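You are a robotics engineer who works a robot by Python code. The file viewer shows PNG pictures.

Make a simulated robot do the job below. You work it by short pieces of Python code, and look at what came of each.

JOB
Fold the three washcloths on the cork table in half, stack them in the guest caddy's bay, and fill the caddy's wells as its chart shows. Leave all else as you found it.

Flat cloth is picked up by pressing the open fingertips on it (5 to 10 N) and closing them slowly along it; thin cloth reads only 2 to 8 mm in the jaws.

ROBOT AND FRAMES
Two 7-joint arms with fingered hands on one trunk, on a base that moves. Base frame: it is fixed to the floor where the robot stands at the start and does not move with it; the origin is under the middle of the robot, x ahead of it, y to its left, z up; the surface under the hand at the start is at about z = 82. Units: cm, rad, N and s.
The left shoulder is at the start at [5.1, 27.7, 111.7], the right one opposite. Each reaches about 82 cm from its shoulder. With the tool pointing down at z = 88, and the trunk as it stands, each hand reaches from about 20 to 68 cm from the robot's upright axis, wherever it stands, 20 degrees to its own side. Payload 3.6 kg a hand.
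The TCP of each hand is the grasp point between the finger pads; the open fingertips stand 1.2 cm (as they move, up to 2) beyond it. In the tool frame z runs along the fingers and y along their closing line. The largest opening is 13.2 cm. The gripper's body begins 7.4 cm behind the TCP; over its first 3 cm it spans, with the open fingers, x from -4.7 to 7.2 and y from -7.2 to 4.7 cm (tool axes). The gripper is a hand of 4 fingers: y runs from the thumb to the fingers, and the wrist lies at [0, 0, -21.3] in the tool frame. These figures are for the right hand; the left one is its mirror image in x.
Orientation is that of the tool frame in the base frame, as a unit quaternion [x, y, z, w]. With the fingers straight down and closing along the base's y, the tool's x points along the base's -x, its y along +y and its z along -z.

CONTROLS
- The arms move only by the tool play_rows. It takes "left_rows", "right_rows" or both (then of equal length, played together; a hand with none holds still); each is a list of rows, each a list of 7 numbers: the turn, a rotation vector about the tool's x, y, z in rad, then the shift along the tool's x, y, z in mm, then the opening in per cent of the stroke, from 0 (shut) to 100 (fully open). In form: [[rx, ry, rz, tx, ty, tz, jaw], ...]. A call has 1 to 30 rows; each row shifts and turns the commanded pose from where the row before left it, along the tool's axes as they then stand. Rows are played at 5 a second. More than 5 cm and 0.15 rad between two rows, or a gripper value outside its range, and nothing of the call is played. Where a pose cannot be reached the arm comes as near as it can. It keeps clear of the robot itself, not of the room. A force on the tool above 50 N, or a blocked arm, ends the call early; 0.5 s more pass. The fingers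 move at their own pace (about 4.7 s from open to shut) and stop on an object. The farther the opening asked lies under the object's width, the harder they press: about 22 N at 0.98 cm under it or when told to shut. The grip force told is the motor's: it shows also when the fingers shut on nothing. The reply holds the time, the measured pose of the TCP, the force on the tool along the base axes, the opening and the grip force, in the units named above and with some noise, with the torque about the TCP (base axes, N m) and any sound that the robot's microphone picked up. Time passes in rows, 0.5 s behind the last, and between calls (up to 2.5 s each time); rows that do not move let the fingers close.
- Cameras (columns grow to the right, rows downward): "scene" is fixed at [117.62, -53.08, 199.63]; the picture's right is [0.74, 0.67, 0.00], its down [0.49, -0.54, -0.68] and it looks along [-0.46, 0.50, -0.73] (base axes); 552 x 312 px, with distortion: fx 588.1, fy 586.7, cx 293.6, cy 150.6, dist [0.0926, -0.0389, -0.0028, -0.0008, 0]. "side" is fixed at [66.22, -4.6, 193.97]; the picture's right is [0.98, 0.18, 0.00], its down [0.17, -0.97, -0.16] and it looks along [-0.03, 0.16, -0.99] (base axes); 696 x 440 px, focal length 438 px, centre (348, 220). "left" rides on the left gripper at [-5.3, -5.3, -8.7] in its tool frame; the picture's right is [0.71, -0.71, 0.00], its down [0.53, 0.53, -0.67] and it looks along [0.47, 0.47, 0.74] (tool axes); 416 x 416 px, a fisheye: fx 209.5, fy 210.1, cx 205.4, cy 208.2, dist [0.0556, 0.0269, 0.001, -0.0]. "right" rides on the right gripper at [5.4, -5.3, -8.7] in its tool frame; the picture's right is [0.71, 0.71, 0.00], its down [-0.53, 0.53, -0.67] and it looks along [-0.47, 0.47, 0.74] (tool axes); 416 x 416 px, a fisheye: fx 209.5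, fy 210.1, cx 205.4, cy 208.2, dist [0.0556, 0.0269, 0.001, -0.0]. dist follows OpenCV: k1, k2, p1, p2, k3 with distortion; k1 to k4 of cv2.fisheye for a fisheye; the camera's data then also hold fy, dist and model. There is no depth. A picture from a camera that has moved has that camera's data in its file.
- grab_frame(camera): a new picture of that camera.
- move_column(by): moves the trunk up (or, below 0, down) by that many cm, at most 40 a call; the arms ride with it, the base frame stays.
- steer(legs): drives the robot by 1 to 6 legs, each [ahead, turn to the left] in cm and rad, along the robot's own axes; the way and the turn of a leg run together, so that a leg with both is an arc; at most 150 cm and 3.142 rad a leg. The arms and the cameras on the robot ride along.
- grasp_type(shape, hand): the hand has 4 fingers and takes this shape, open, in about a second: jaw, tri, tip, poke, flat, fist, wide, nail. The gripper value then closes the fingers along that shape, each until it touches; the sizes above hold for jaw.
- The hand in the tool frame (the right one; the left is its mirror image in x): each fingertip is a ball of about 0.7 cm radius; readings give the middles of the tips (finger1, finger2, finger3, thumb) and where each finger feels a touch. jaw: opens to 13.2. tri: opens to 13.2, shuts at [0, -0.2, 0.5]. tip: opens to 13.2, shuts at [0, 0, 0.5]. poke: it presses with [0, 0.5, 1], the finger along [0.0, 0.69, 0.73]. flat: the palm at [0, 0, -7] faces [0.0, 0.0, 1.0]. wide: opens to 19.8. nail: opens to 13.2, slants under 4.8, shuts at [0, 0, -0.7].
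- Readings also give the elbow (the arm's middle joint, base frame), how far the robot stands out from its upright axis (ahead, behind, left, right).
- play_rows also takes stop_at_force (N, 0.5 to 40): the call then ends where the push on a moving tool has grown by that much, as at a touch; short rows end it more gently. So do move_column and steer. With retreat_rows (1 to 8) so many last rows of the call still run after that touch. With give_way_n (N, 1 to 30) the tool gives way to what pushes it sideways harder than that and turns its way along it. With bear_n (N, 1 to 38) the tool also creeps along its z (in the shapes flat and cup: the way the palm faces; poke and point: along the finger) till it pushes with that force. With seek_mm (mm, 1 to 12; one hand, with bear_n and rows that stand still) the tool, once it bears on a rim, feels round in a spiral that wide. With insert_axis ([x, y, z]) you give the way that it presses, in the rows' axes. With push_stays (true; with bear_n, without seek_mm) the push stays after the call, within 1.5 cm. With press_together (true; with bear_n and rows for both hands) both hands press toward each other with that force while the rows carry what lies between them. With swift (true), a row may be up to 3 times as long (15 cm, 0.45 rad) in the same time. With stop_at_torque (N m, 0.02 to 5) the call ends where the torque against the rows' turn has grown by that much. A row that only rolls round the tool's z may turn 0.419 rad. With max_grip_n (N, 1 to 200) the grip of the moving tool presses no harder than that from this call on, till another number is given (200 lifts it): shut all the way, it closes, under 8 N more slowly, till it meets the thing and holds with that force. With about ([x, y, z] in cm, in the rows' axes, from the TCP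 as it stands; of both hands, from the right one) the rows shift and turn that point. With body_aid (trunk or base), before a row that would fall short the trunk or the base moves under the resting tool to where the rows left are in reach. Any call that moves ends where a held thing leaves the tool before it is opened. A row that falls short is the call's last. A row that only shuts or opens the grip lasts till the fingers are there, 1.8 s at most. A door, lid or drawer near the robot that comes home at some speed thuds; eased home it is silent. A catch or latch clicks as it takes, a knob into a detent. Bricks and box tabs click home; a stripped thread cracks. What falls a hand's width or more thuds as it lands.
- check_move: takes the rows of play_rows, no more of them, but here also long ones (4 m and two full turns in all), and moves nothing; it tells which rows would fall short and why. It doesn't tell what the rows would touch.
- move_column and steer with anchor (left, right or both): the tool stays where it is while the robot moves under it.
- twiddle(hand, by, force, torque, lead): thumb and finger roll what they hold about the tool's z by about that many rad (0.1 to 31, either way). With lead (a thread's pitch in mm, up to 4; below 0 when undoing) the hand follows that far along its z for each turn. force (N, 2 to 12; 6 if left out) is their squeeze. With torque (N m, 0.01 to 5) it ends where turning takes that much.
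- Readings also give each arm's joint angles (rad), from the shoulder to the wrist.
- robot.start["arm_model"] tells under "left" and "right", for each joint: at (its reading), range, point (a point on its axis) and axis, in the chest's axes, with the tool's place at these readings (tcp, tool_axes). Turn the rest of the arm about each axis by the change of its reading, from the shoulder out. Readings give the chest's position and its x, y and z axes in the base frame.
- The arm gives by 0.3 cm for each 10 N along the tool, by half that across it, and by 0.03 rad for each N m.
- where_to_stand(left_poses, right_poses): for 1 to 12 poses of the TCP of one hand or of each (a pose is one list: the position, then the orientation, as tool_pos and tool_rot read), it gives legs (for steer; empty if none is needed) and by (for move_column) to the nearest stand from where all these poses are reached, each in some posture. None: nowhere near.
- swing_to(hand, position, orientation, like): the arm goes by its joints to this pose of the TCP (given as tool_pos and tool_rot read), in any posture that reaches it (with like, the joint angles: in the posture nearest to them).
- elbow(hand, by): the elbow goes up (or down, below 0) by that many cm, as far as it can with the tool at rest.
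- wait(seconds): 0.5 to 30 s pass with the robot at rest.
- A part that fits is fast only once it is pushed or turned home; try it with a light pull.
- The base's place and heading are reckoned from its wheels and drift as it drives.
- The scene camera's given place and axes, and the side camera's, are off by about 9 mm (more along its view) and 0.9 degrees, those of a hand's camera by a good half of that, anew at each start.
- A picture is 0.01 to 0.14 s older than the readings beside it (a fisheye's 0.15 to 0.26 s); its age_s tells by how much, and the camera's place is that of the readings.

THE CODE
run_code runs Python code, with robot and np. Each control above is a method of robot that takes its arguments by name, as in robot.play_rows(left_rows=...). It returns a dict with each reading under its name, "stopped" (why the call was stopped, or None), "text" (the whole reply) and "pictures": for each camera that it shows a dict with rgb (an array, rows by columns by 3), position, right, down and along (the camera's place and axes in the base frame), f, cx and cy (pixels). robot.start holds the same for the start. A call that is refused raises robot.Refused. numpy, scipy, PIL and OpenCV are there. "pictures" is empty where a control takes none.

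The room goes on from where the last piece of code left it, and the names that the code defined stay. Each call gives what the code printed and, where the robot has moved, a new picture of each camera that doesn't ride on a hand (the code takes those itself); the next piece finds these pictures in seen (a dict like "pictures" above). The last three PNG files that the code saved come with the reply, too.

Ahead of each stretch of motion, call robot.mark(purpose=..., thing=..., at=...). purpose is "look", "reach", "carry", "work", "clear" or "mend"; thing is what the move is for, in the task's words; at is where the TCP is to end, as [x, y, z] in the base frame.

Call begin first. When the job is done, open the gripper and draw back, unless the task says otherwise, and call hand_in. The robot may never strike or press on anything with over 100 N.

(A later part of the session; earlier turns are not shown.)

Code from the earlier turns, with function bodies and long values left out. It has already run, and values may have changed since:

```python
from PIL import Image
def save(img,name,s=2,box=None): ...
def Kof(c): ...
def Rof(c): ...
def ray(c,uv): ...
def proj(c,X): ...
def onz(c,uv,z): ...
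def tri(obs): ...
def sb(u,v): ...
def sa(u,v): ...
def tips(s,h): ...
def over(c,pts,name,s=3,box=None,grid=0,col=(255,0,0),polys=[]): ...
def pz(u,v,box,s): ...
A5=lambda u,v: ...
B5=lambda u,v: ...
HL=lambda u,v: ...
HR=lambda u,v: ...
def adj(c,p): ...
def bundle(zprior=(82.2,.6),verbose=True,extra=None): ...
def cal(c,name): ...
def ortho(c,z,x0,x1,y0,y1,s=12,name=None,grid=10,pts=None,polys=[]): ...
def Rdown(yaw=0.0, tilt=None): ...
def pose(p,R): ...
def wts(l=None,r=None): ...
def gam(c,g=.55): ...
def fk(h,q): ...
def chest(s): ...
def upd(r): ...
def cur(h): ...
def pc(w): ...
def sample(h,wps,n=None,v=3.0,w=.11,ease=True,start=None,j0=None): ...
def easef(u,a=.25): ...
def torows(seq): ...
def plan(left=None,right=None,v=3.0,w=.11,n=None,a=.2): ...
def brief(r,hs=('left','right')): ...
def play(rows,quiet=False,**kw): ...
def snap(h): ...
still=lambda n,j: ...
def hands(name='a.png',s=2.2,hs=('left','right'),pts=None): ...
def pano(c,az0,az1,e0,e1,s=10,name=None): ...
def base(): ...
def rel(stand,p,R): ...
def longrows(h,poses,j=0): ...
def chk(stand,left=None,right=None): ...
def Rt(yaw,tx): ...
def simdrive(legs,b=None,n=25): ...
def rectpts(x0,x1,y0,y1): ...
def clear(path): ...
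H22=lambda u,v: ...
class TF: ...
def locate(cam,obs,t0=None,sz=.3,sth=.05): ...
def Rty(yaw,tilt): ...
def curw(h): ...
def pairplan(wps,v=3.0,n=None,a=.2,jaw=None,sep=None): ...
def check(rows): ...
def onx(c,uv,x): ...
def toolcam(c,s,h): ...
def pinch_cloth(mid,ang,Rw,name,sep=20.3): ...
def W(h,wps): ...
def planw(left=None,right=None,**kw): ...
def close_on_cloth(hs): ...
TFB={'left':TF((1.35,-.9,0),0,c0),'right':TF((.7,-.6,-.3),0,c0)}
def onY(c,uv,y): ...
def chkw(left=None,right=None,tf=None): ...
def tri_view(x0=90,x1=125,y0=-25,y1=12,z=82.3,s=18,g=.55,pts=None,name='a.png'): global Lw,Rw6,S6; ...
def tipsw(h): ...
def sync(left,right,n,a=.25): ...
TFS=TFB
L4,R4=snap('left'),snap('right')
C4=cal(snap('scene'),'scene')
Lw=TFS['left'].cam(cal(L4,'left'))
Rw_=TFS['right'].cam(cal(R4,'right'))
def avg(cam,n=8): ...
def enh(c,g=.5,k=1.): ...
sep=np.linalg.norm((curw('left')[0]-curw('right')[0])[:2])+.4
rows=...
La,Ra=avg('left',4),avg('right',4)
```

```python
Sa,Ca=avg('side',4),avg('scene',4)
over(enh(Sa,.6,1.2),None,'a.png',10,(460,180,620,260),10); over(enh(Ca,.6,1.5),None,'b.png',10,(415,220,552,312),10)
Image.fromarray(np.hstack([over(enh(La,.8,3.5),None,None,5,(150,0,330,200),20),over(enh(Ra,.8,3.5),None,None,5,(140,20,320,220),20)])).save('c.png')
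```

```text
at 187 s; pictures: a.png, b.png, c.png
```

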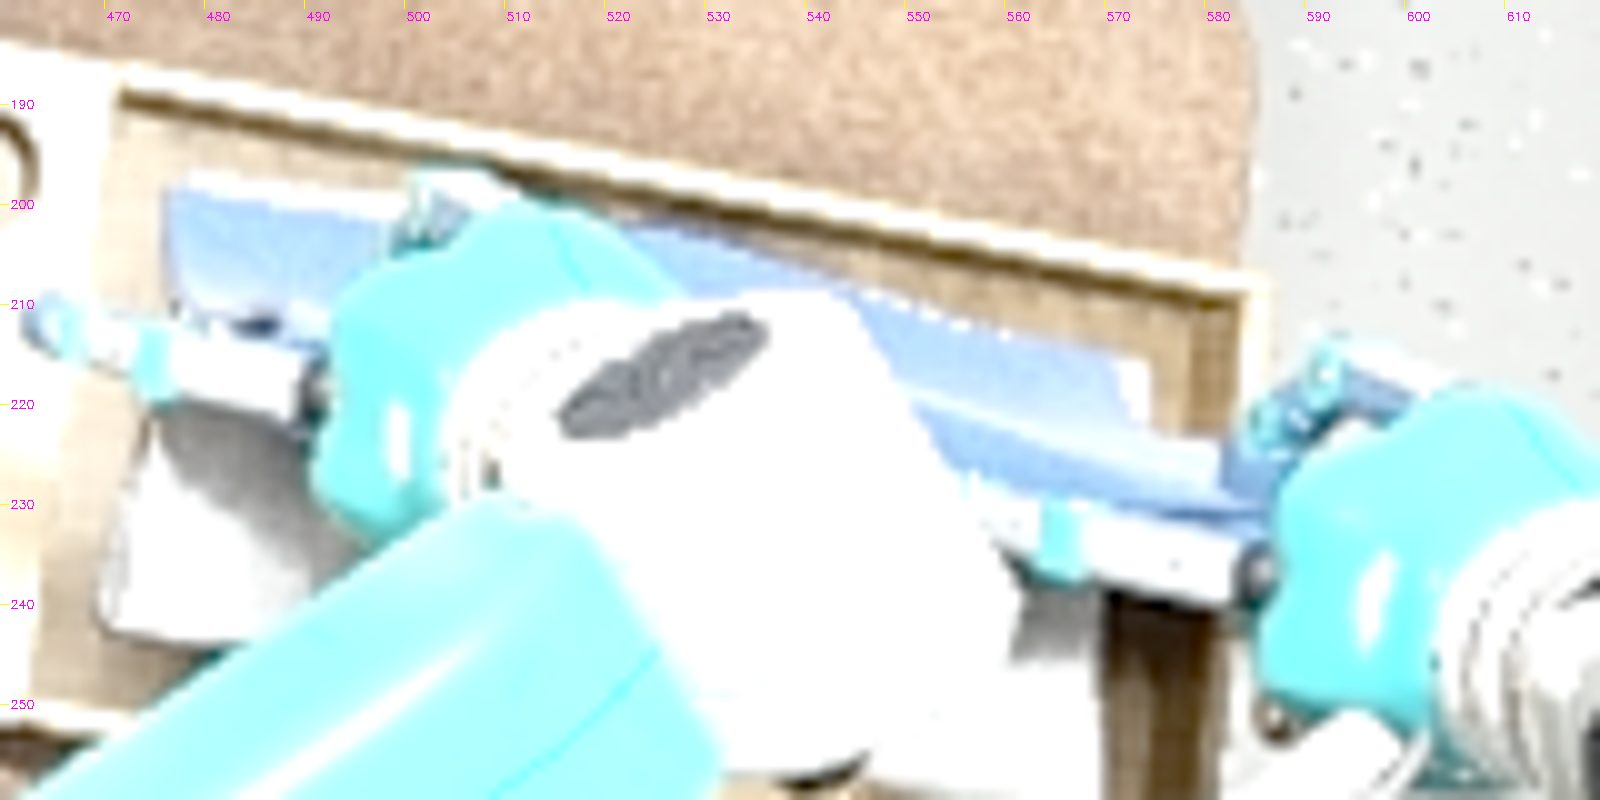

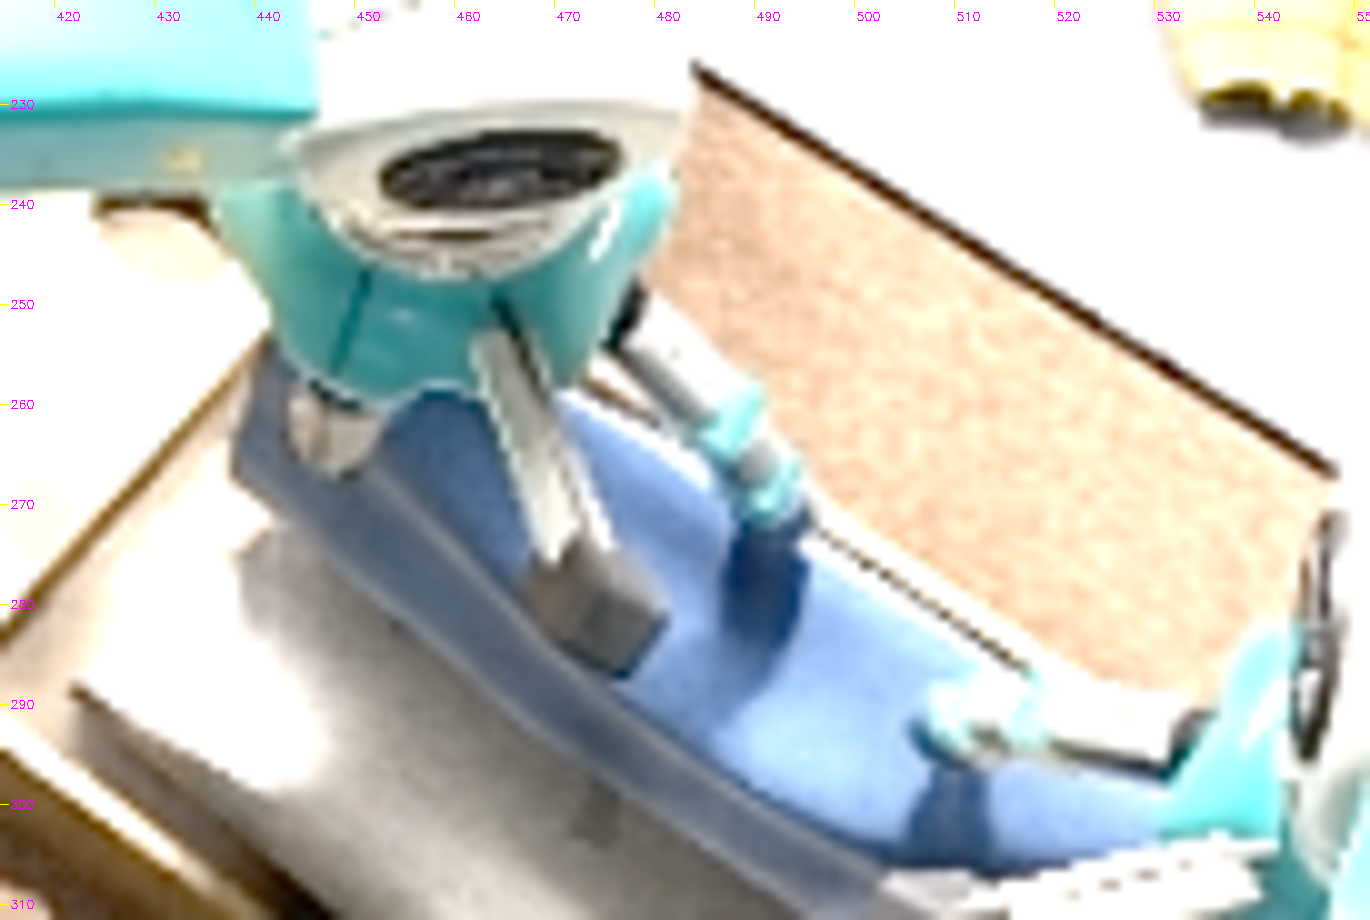

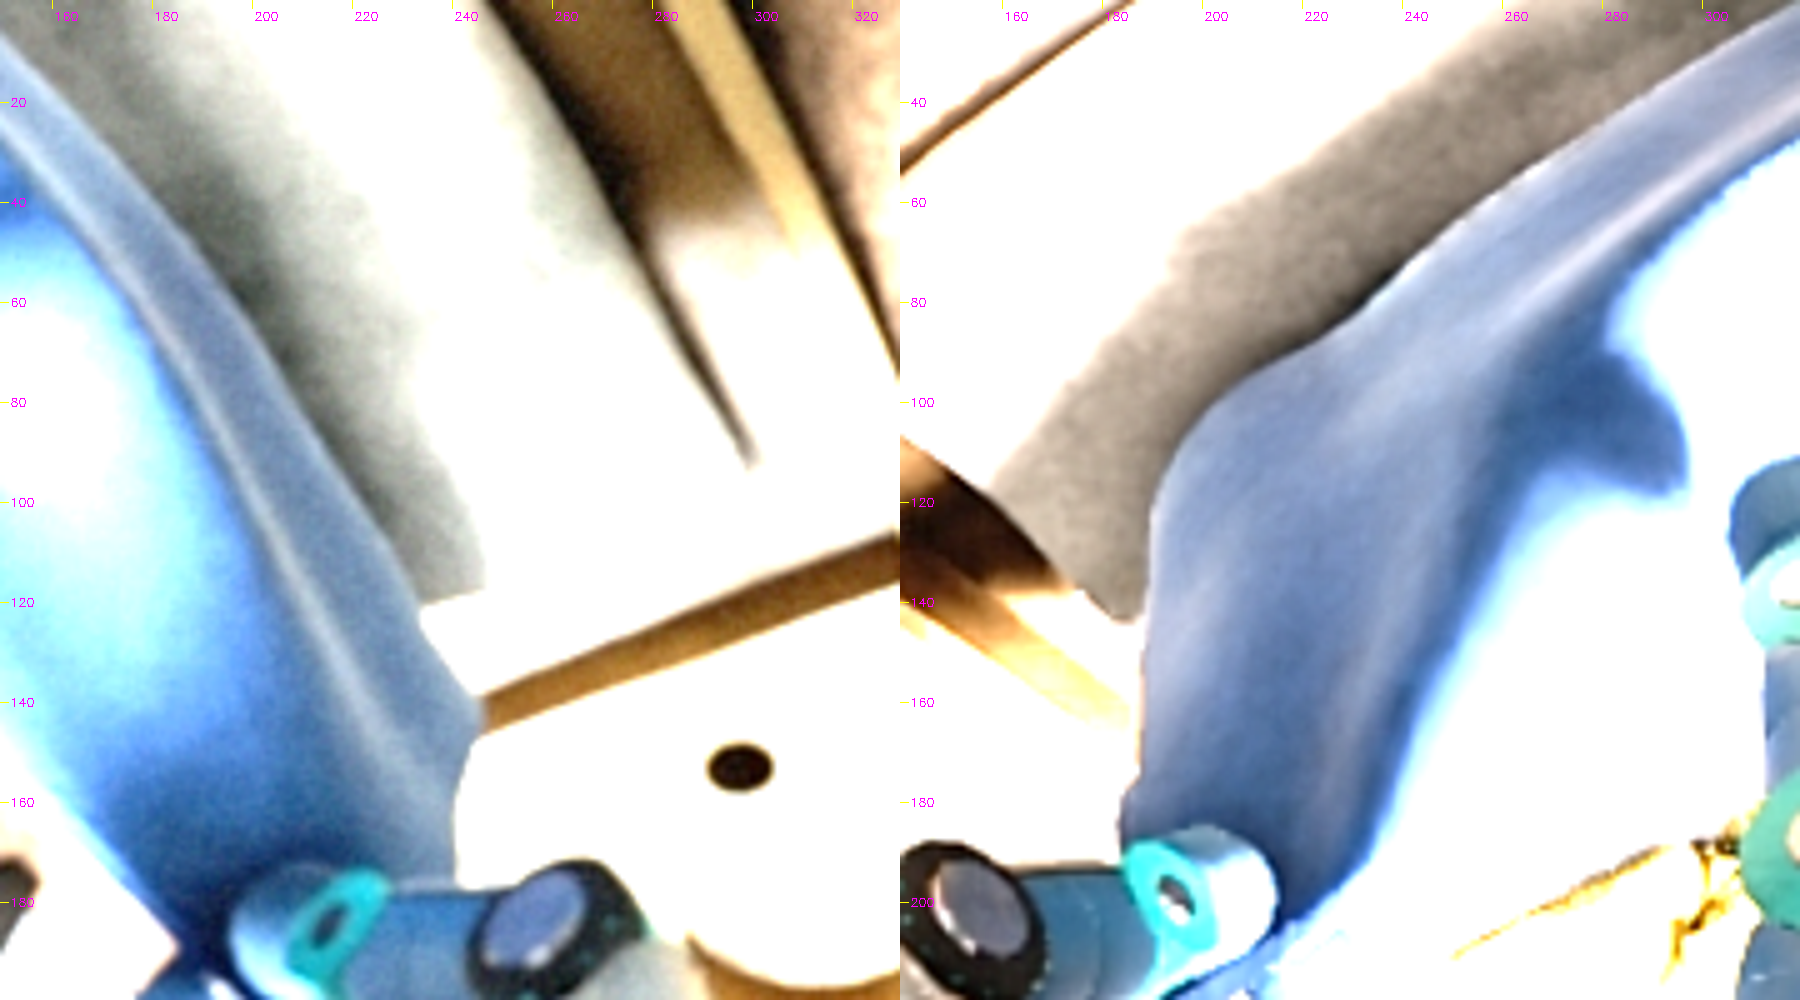

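```python
rows=pairplan([((107.7,20.5,97.6),-.9,Rty(7,28)),((107.7,23.3,98.4),-.9,Rty(7,37))],n=9)
r=play(rows)
La,Ra=avg('left',4),avg('right',4)
Image.fromarray(np.hstack([over(enh(La,.7,2.5),None,None,3.5,(100,0,370,260),20),over(enh(Ra,.7,2.5),None,None,3.5,(80,0,350,260),20)])).save('a.png')
```

```text
t 189.3 stopped: None
  left pos [96.21, 24.35, 98.35] rot [-0.057, 0.947, 0.317, -0.018] F [0.0, -0.1, -0.4] w 1.23 gf 21.9 elb [78.61, -10.2, 114.49]
  right pos [117.12, 23.76, 98.74] rot [-0.056, 0.946, 0.319, -0.018] F [-0.4, 0.0, 1.3] w 1.29 gf 22.1 elb [132.59, -14.39, 113.39]
  + left joints allow a turn about the tool's z of [0.873, -5.411]
  + right joints allow a turn about the tool's z of [2.443, -3.491]
at 190 s; pictures: scene, side, a.png
```

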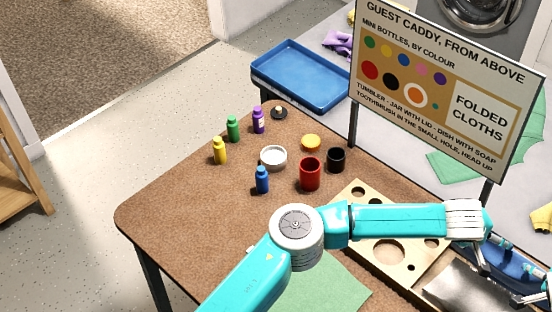

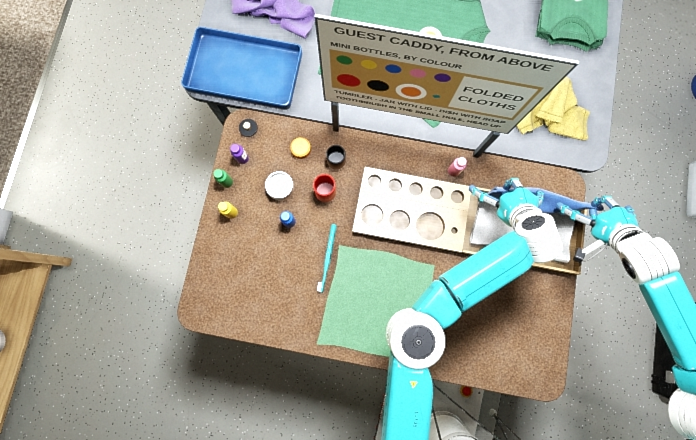

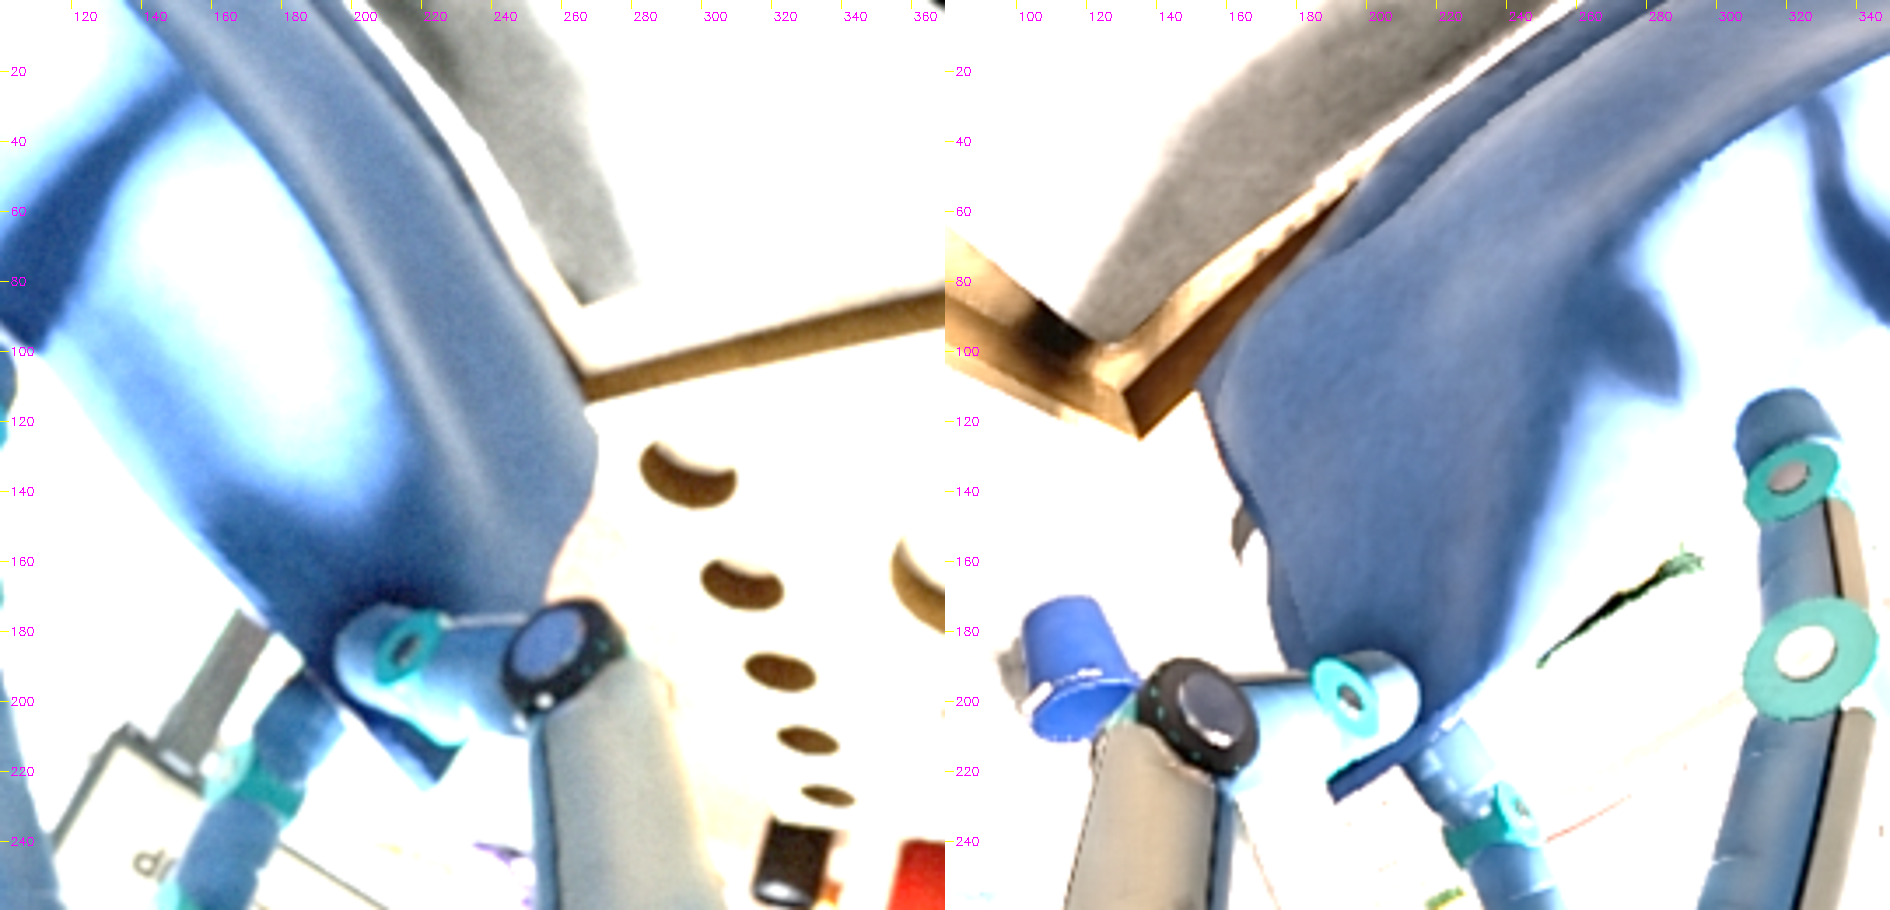

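```python
rows=pairplan([((107.8,23.2,96.0),-.9,Rty(7,35)),((107.8,21.0,92.3),-.9,Rty(7,31)),((107.8,16.9,88.6),-.9,Rty(7,24)),((107.8,13.3,86.7),-.9,Rty(7,18))],n=18)
if check(rows):
    r=play(rows); L4,R4=hands()
    ortho(gam(cal(snap('side'),'side'),.7),83,88,126,5,32,26,'b.png',2)
```

```text
['every row is in reach']
t 194.5 stopped: None
  left pos [96.31, 14.32, 86.69] rot [-0.061, 0.986, 0.158, -0.009] F [0.4, -0.1, 0.0] w 1.19 gf 21.8 elb [74.9, -10.8, 109.91]
  right pos [117.3, 13.73, 87.07] rot [-0.061, 0.986, 0.155, -0.01] F [-0.4, 0.2, 1.1] w 1.26 gf 21.7 elb [137.61, -14.29, 107.8]
  + left joints allow a turn about the tool's z of [1.047, -5.411]
  + right joints allow a turn about the tool's z of [2.618, -3.665]
at 195 s; pictures: scene, side, a.png, b.png
```

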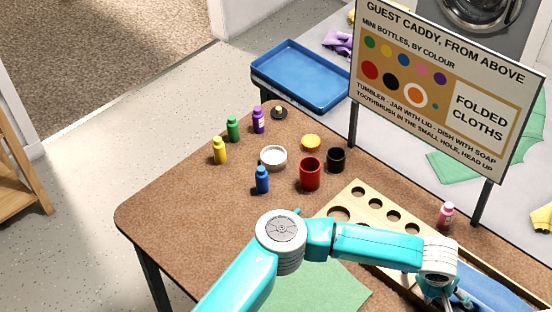

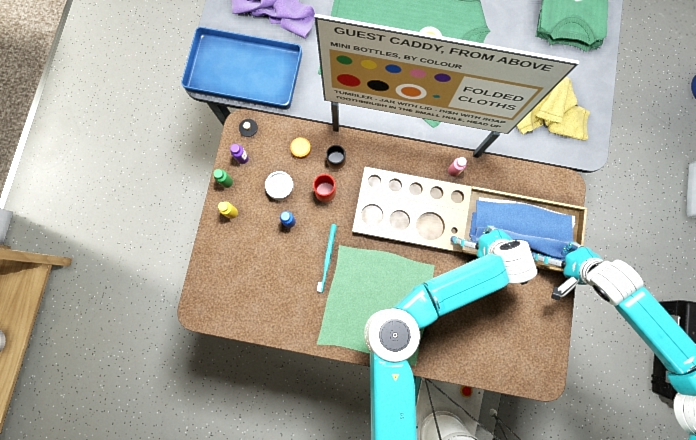

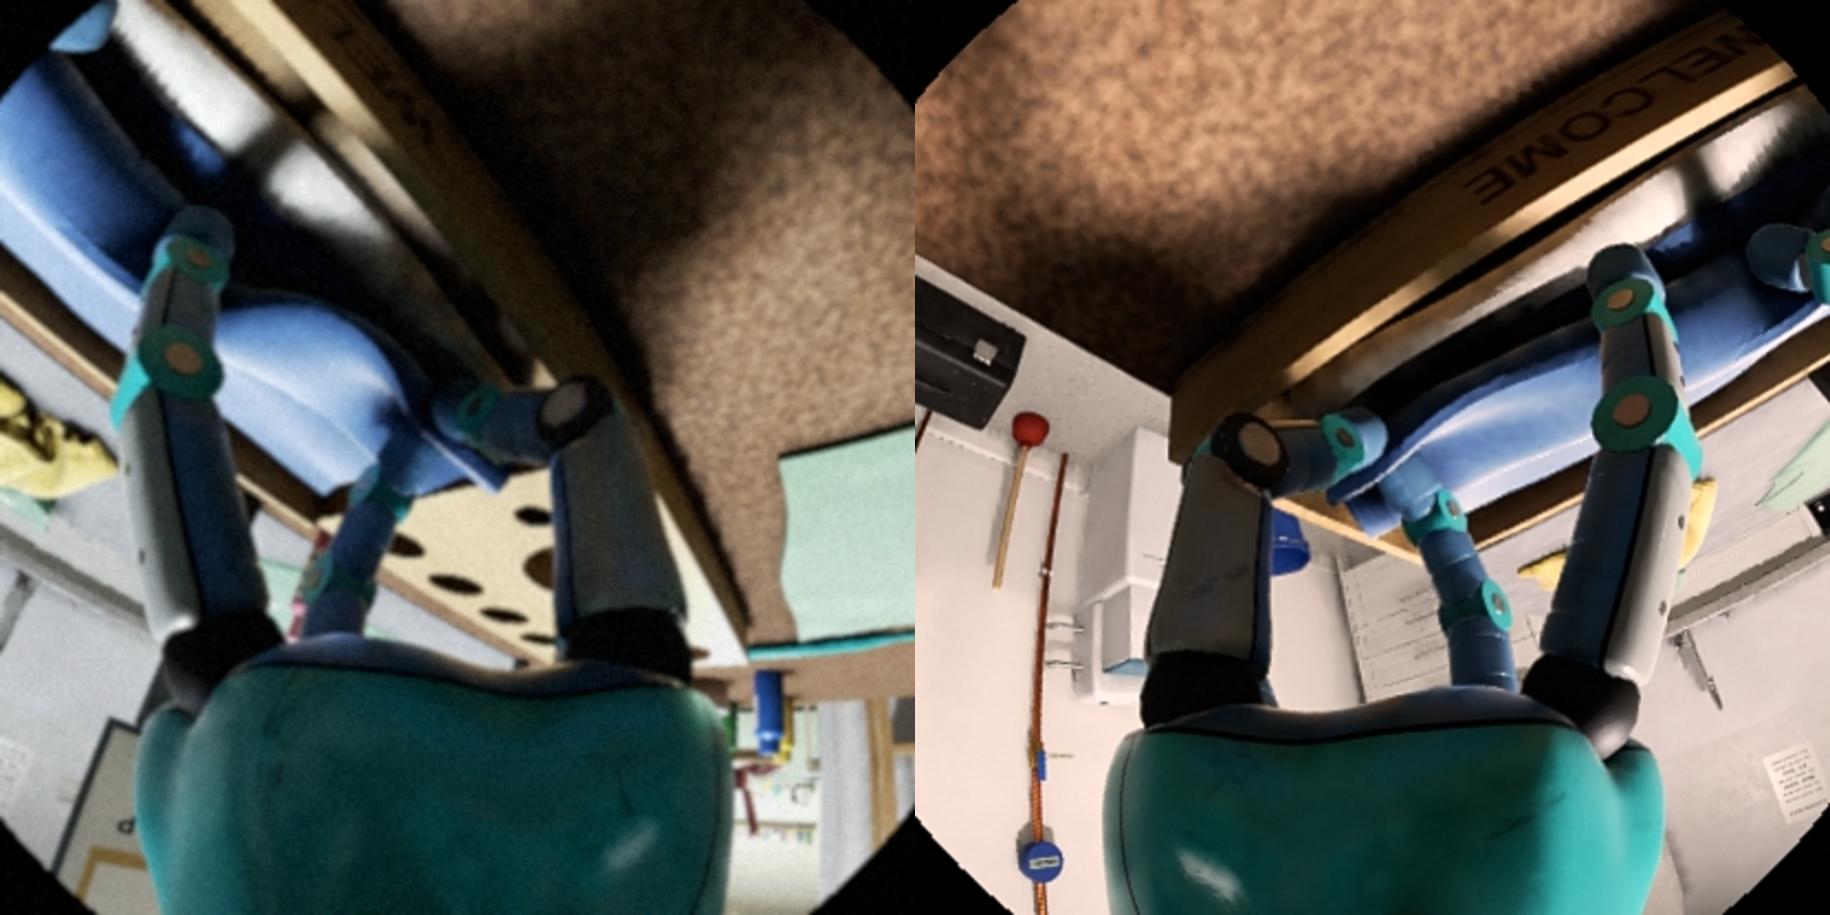

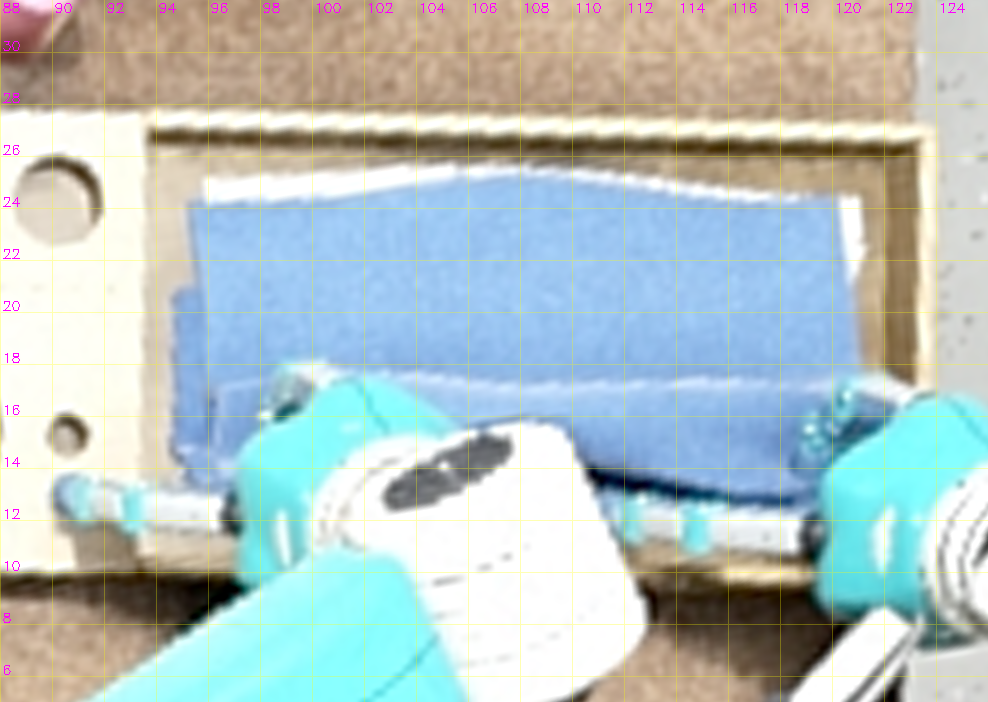

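```python
robot.mark(purpose='mend',thing='blue washcloth: lower layer lies slack',at=list(TFS['left'].o((97.5,13.6,86.7))))
rows=pairplan([((107.9,17.2,90.5),-.9,Rty(7,25)),((107.9,21.5,96.5),-.9,Rty(7,34)),((107.9,24,98.8),-.9,Rty(7,40)),((107.9,26.3,98.4),-.9,Rty(7,44))],n=16)
if check(rows):
    r=play(rows)
    La,Ra=avg('left',2),avg('right',2)
    Image.fromarray(np.hstack([over(enh(La,.6,1.3),None,None,3.5,(100,0,370,260),20),over(enh(Ra,.6,1.3),None,None,3.5,(80,0,350,260),20)])).save('a.png')
    over(enh(avg('side',2),.7,1),None,'b.png',8,(450,160,630,270),10)
```

```text
['every row is in reach']
t 198.1 stopped: None
  left pos [96.4, 27.45, 98.4] rot [-0.056, 0.926, 0.374, -0.023] F [0.3, -0.1, -0.4] w 1.15 gf 22.3 elb [80.17, -9.97, 113.99]
  right pos [117.33, 26.76, 98.65] rot [-0.056, 0.926, 0.374, -0.024] F [-0.4, -0.3, 1.6] w 1.23 gf 22.6 elb [129.7, -15.01, 112.81]
  + left joints allow a turn about the tool's z of [0.873, -5.411]
  + right joints allow a turn about the tool's z of [2.618, -3.491]
at 198 s; pictures: scene, side, a.png, b.png
```

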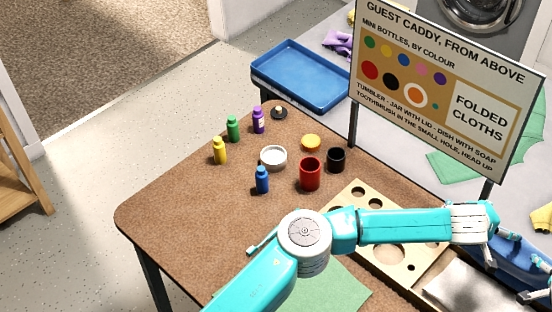

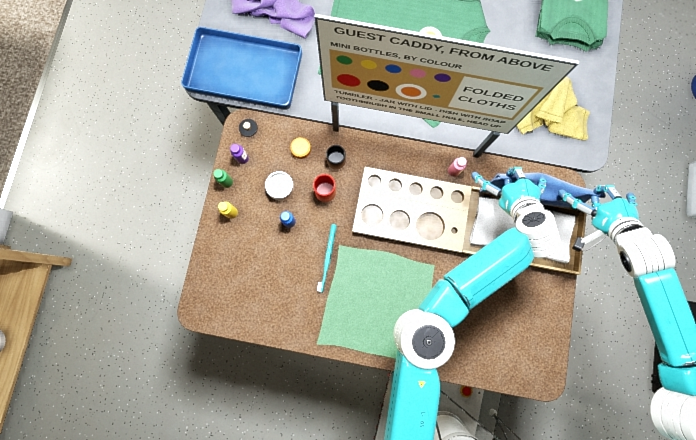

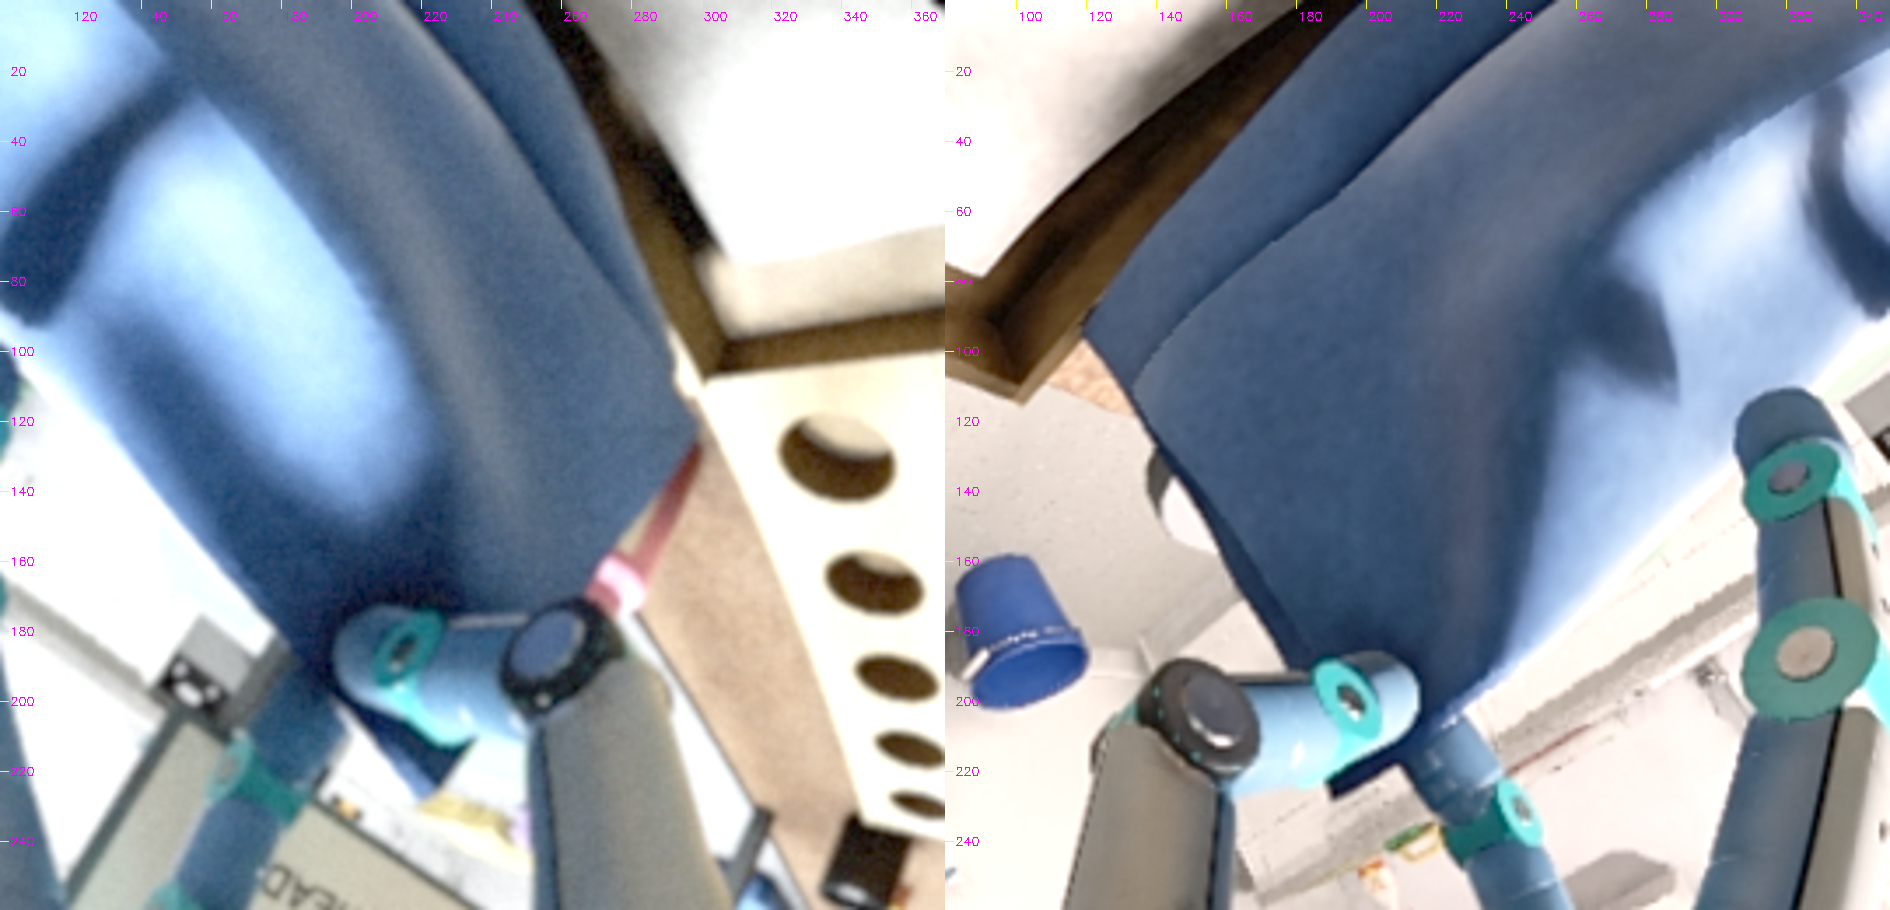

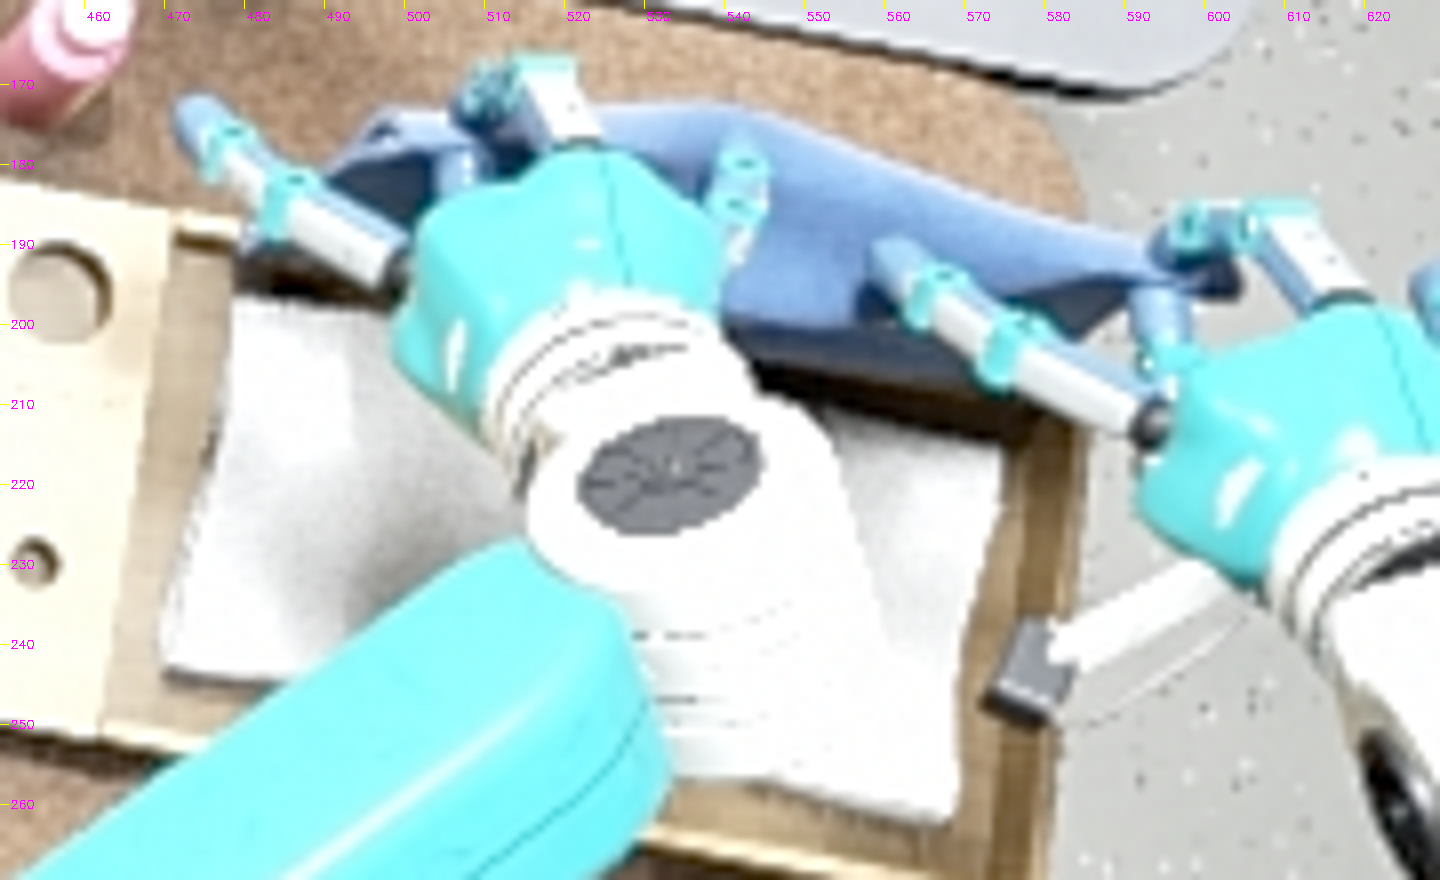

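```python
rowsA=pairplan([((107.9,26.8,100.2),-.9,Rty(7,46)),((107.9,28.8,99.8),-.9,Rty(7,51)),((107.9,28.8,97),-.9,Rty(7,51))],n=9)
okA=check(rowsA)
if okA:
    r=play(rowsA,quiet=True)
    rows=pairplan([((107.9,27.6,94.8),-.9,Rty(7,48)),((107.9,24.8,92.3),-.9,Rty(7,42)),((107.9,20.5,89.6),-.9,Rty(7,33)),((107.9,16.5,87.6),-.9,Rty(7,24)),((107.9,13.6,86.6),-.9,Rty(7,18))],n=22)
    if check(rows):
        r=play(rows); L4,R4=hands()
        ortho(gam(cal(snap('side'),'side'),.7),83,88,126,5,32,26,'b.png',2)
```

```text
['right hand would fall short: row 4, 5 (row 4: the arm is stretched; short by 0.6 cm and 0.017 rad; the last pose is in reach with the trunk moved by -5.0 cm; with body_aid the robot looks for a place from which the rows are in reach)']
at 198 s; pictures: scene, side
```

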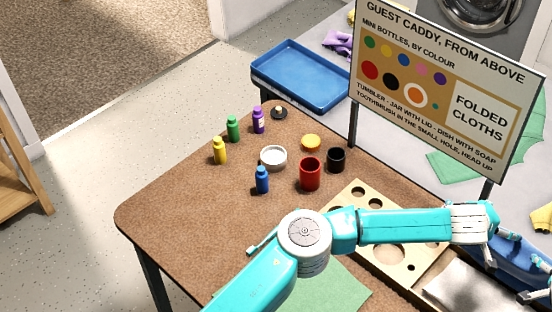

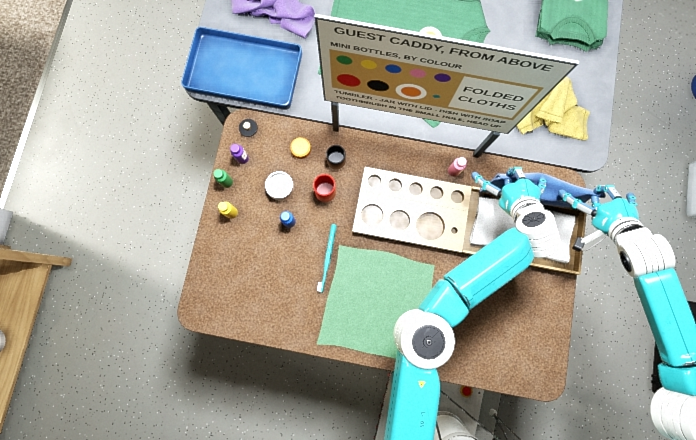

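```python
rowsA=pairplan([((107.9,26.6,100.1),-.9,Rty(7,48)),((107.9,28.3,99.6),-.9,Rty(7,55)),((107.9,28.3,97),-.9,Rty(7,54))],n=9)
okA=check(rowsA)
if okA:
    r=play(rowsA,quiet=True)
    rows=pairplan([((107.9,27.4,94.8),-.9,Rty(7,50)),((107.9,24.7,92.3),-.9,Rty(7,42)),((107.9,20.5,89.6),-.9,Rty(7,33)),((107.9,16.5,87.6),-.9,Rty(7,24)),((107.9,13.6,86.6),-.9,Rty(7,18))],n=22)
    if check(rows):
        r=play(rows); L4,R4=hands()
        ortho(gam(cal(snap('side'),'side'),.7),83,88,126,5,32,26,'b.png',2)
```

```text
['every row is in reach']
['every row is in reach']
t 206.0 stopped: None
  left pos [96.37, 14.64, 86.57] rot [-0.061, 0.986, 0.156, -0.011] F [0.0, -0.1, -0.3] w 1.08 gf 21.8 elb [75.4, -10.7, 109.89]
  right pos [117.33, 13.98, 86.86] rot [-0.062, 0.985, 0.158, -0.01] F [0.2, 0.3, 1.1] w 1.15 gf 21.5 elb [137.39, -14.39, 107.4]
  + left joints allow a turn about the tool's z of [1.047, -5.411]
  + right joints allow a turn about the tool's z of [2.618, -3.665]
at 206 s; pictures: scene, side, a.png, b.png
```

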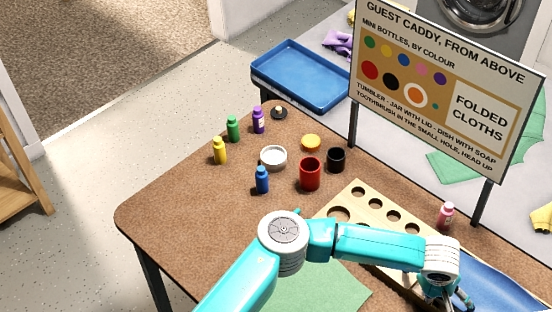

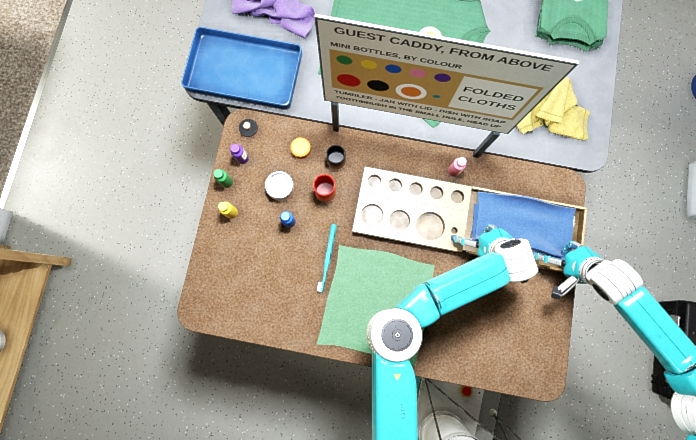

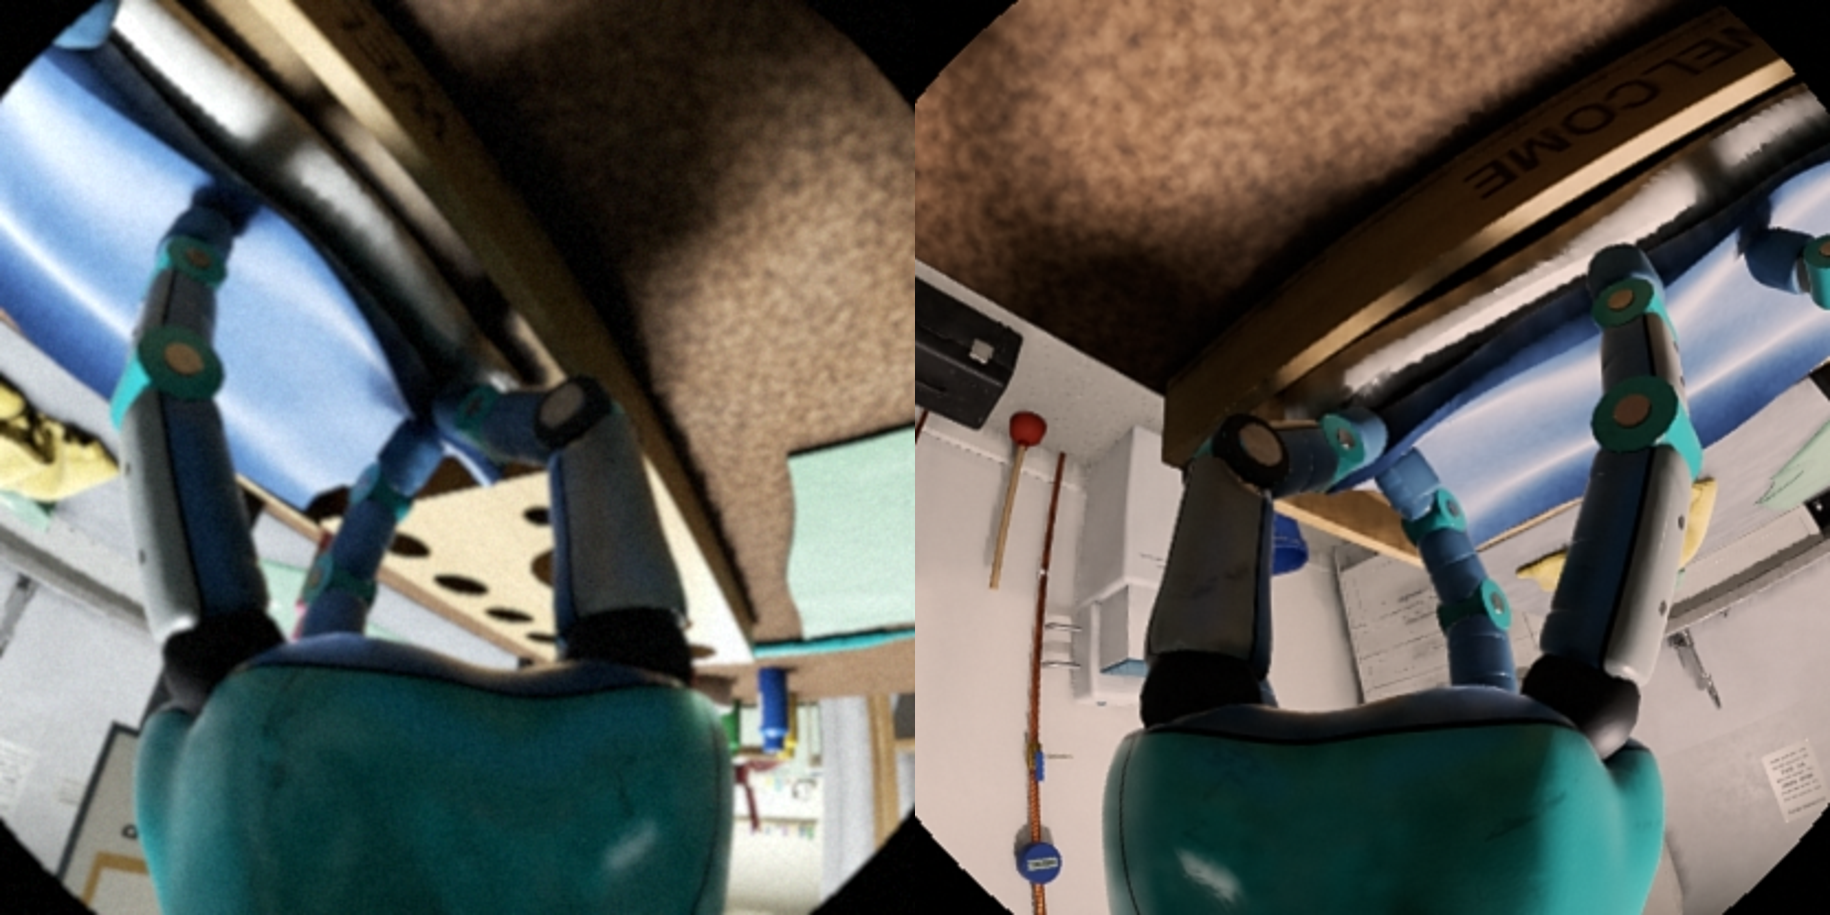

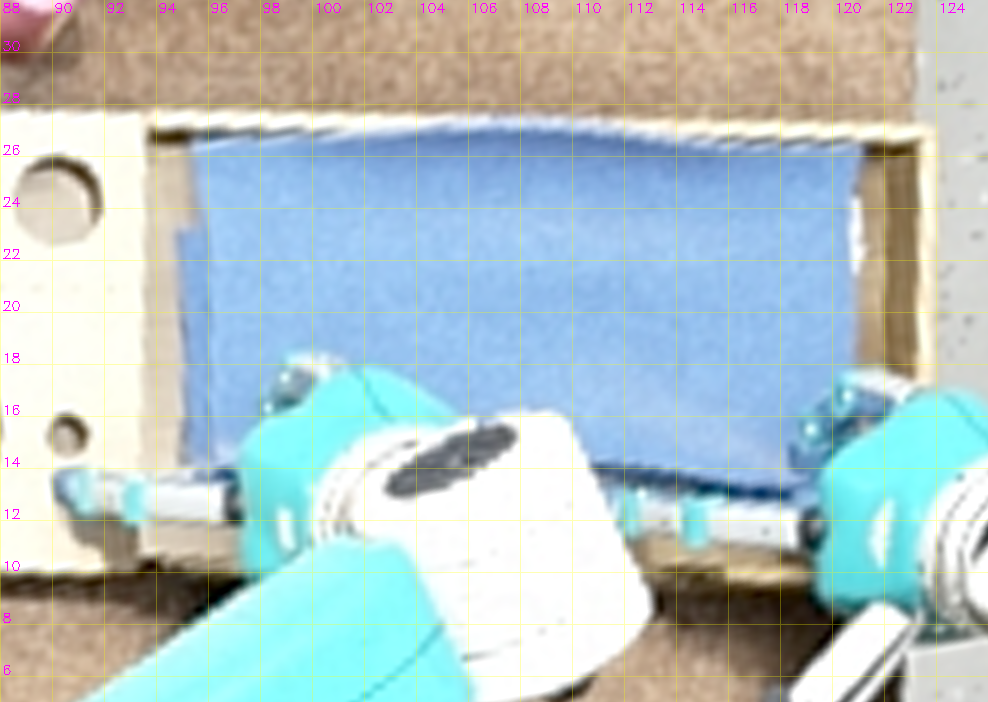

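```python
robot.mark(purpose='clear',thing='blue washcloth',at=list(TFS['left'].o((97.8,13,90))))
rows=pairplan([((107.9,13.3,86.7),-.9,Rty(7,18),pc(2.6)),((107.9,13.3,89.8),-.9,Rty(8,19),pc(3.2))],n=7,a=.15)
r=play(rows); 
```

```text
t 208.0 stopped: None
  left pos [96.39, 14.36, 89.88] rot [-0.065, 0.985, 0.162, -0.012] F [0.1, 0.0, -0.2] w 3.22 gf 0.0 elb [74.89, -10.81, 111.62]
  right pos [117.38, 13.79, 90.09] rot [-0.064, 0.985, 0.162, -0.011] F [-0.2, 0.0, 0.6] w 3.18 gf 0.1 elb [138.1, -14.09, 109.29]
  + left joints allow a turn about the tool's z of [1.047, -5.411]
  + right joints allow a turn about the tool's z of [2.618, -3.665]
at 208 s; pictures: scene, side
```

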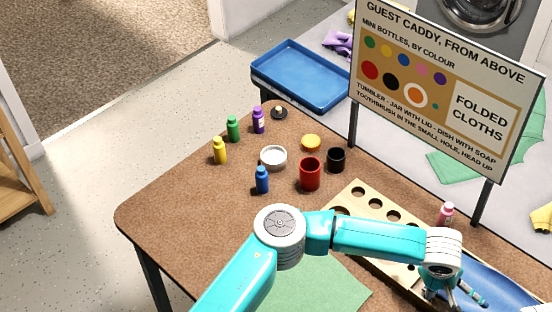

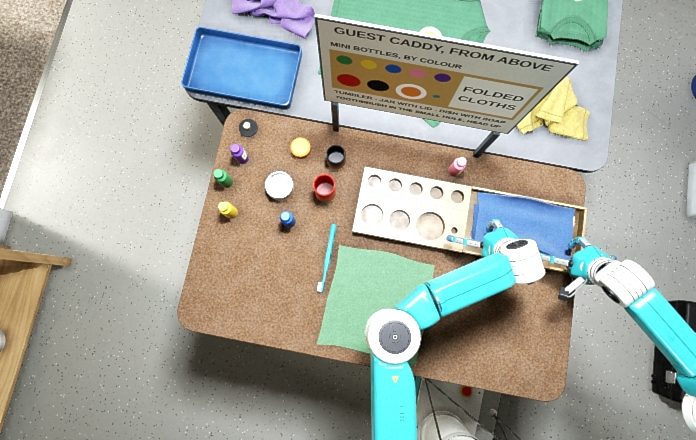

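```python
L4,R4=hands()
ortho(gam(cal(snap('side'),'side'),.7),83.3,88,126,5,32,26,'b.png',2)
chkw([((98.6,21.5,84.8),Rty(8,24)),((98.6,18.5,84.8),Rty(8,24))],[((117.4,21.2,84.8),Rty(8,24)),((117.4,18.5,84.8),Rty(8,24))])
```

```text
['right hand would fall short: row 1 (row 1: the arm is stretched; short by 2.4 cm and 0.017 rad; another posture of the arm reaches the last pose; with body_aid the robot looks for a place from which the rows are in reach)']
at 208 s; pictures: scene, side, a.png, b.png
```

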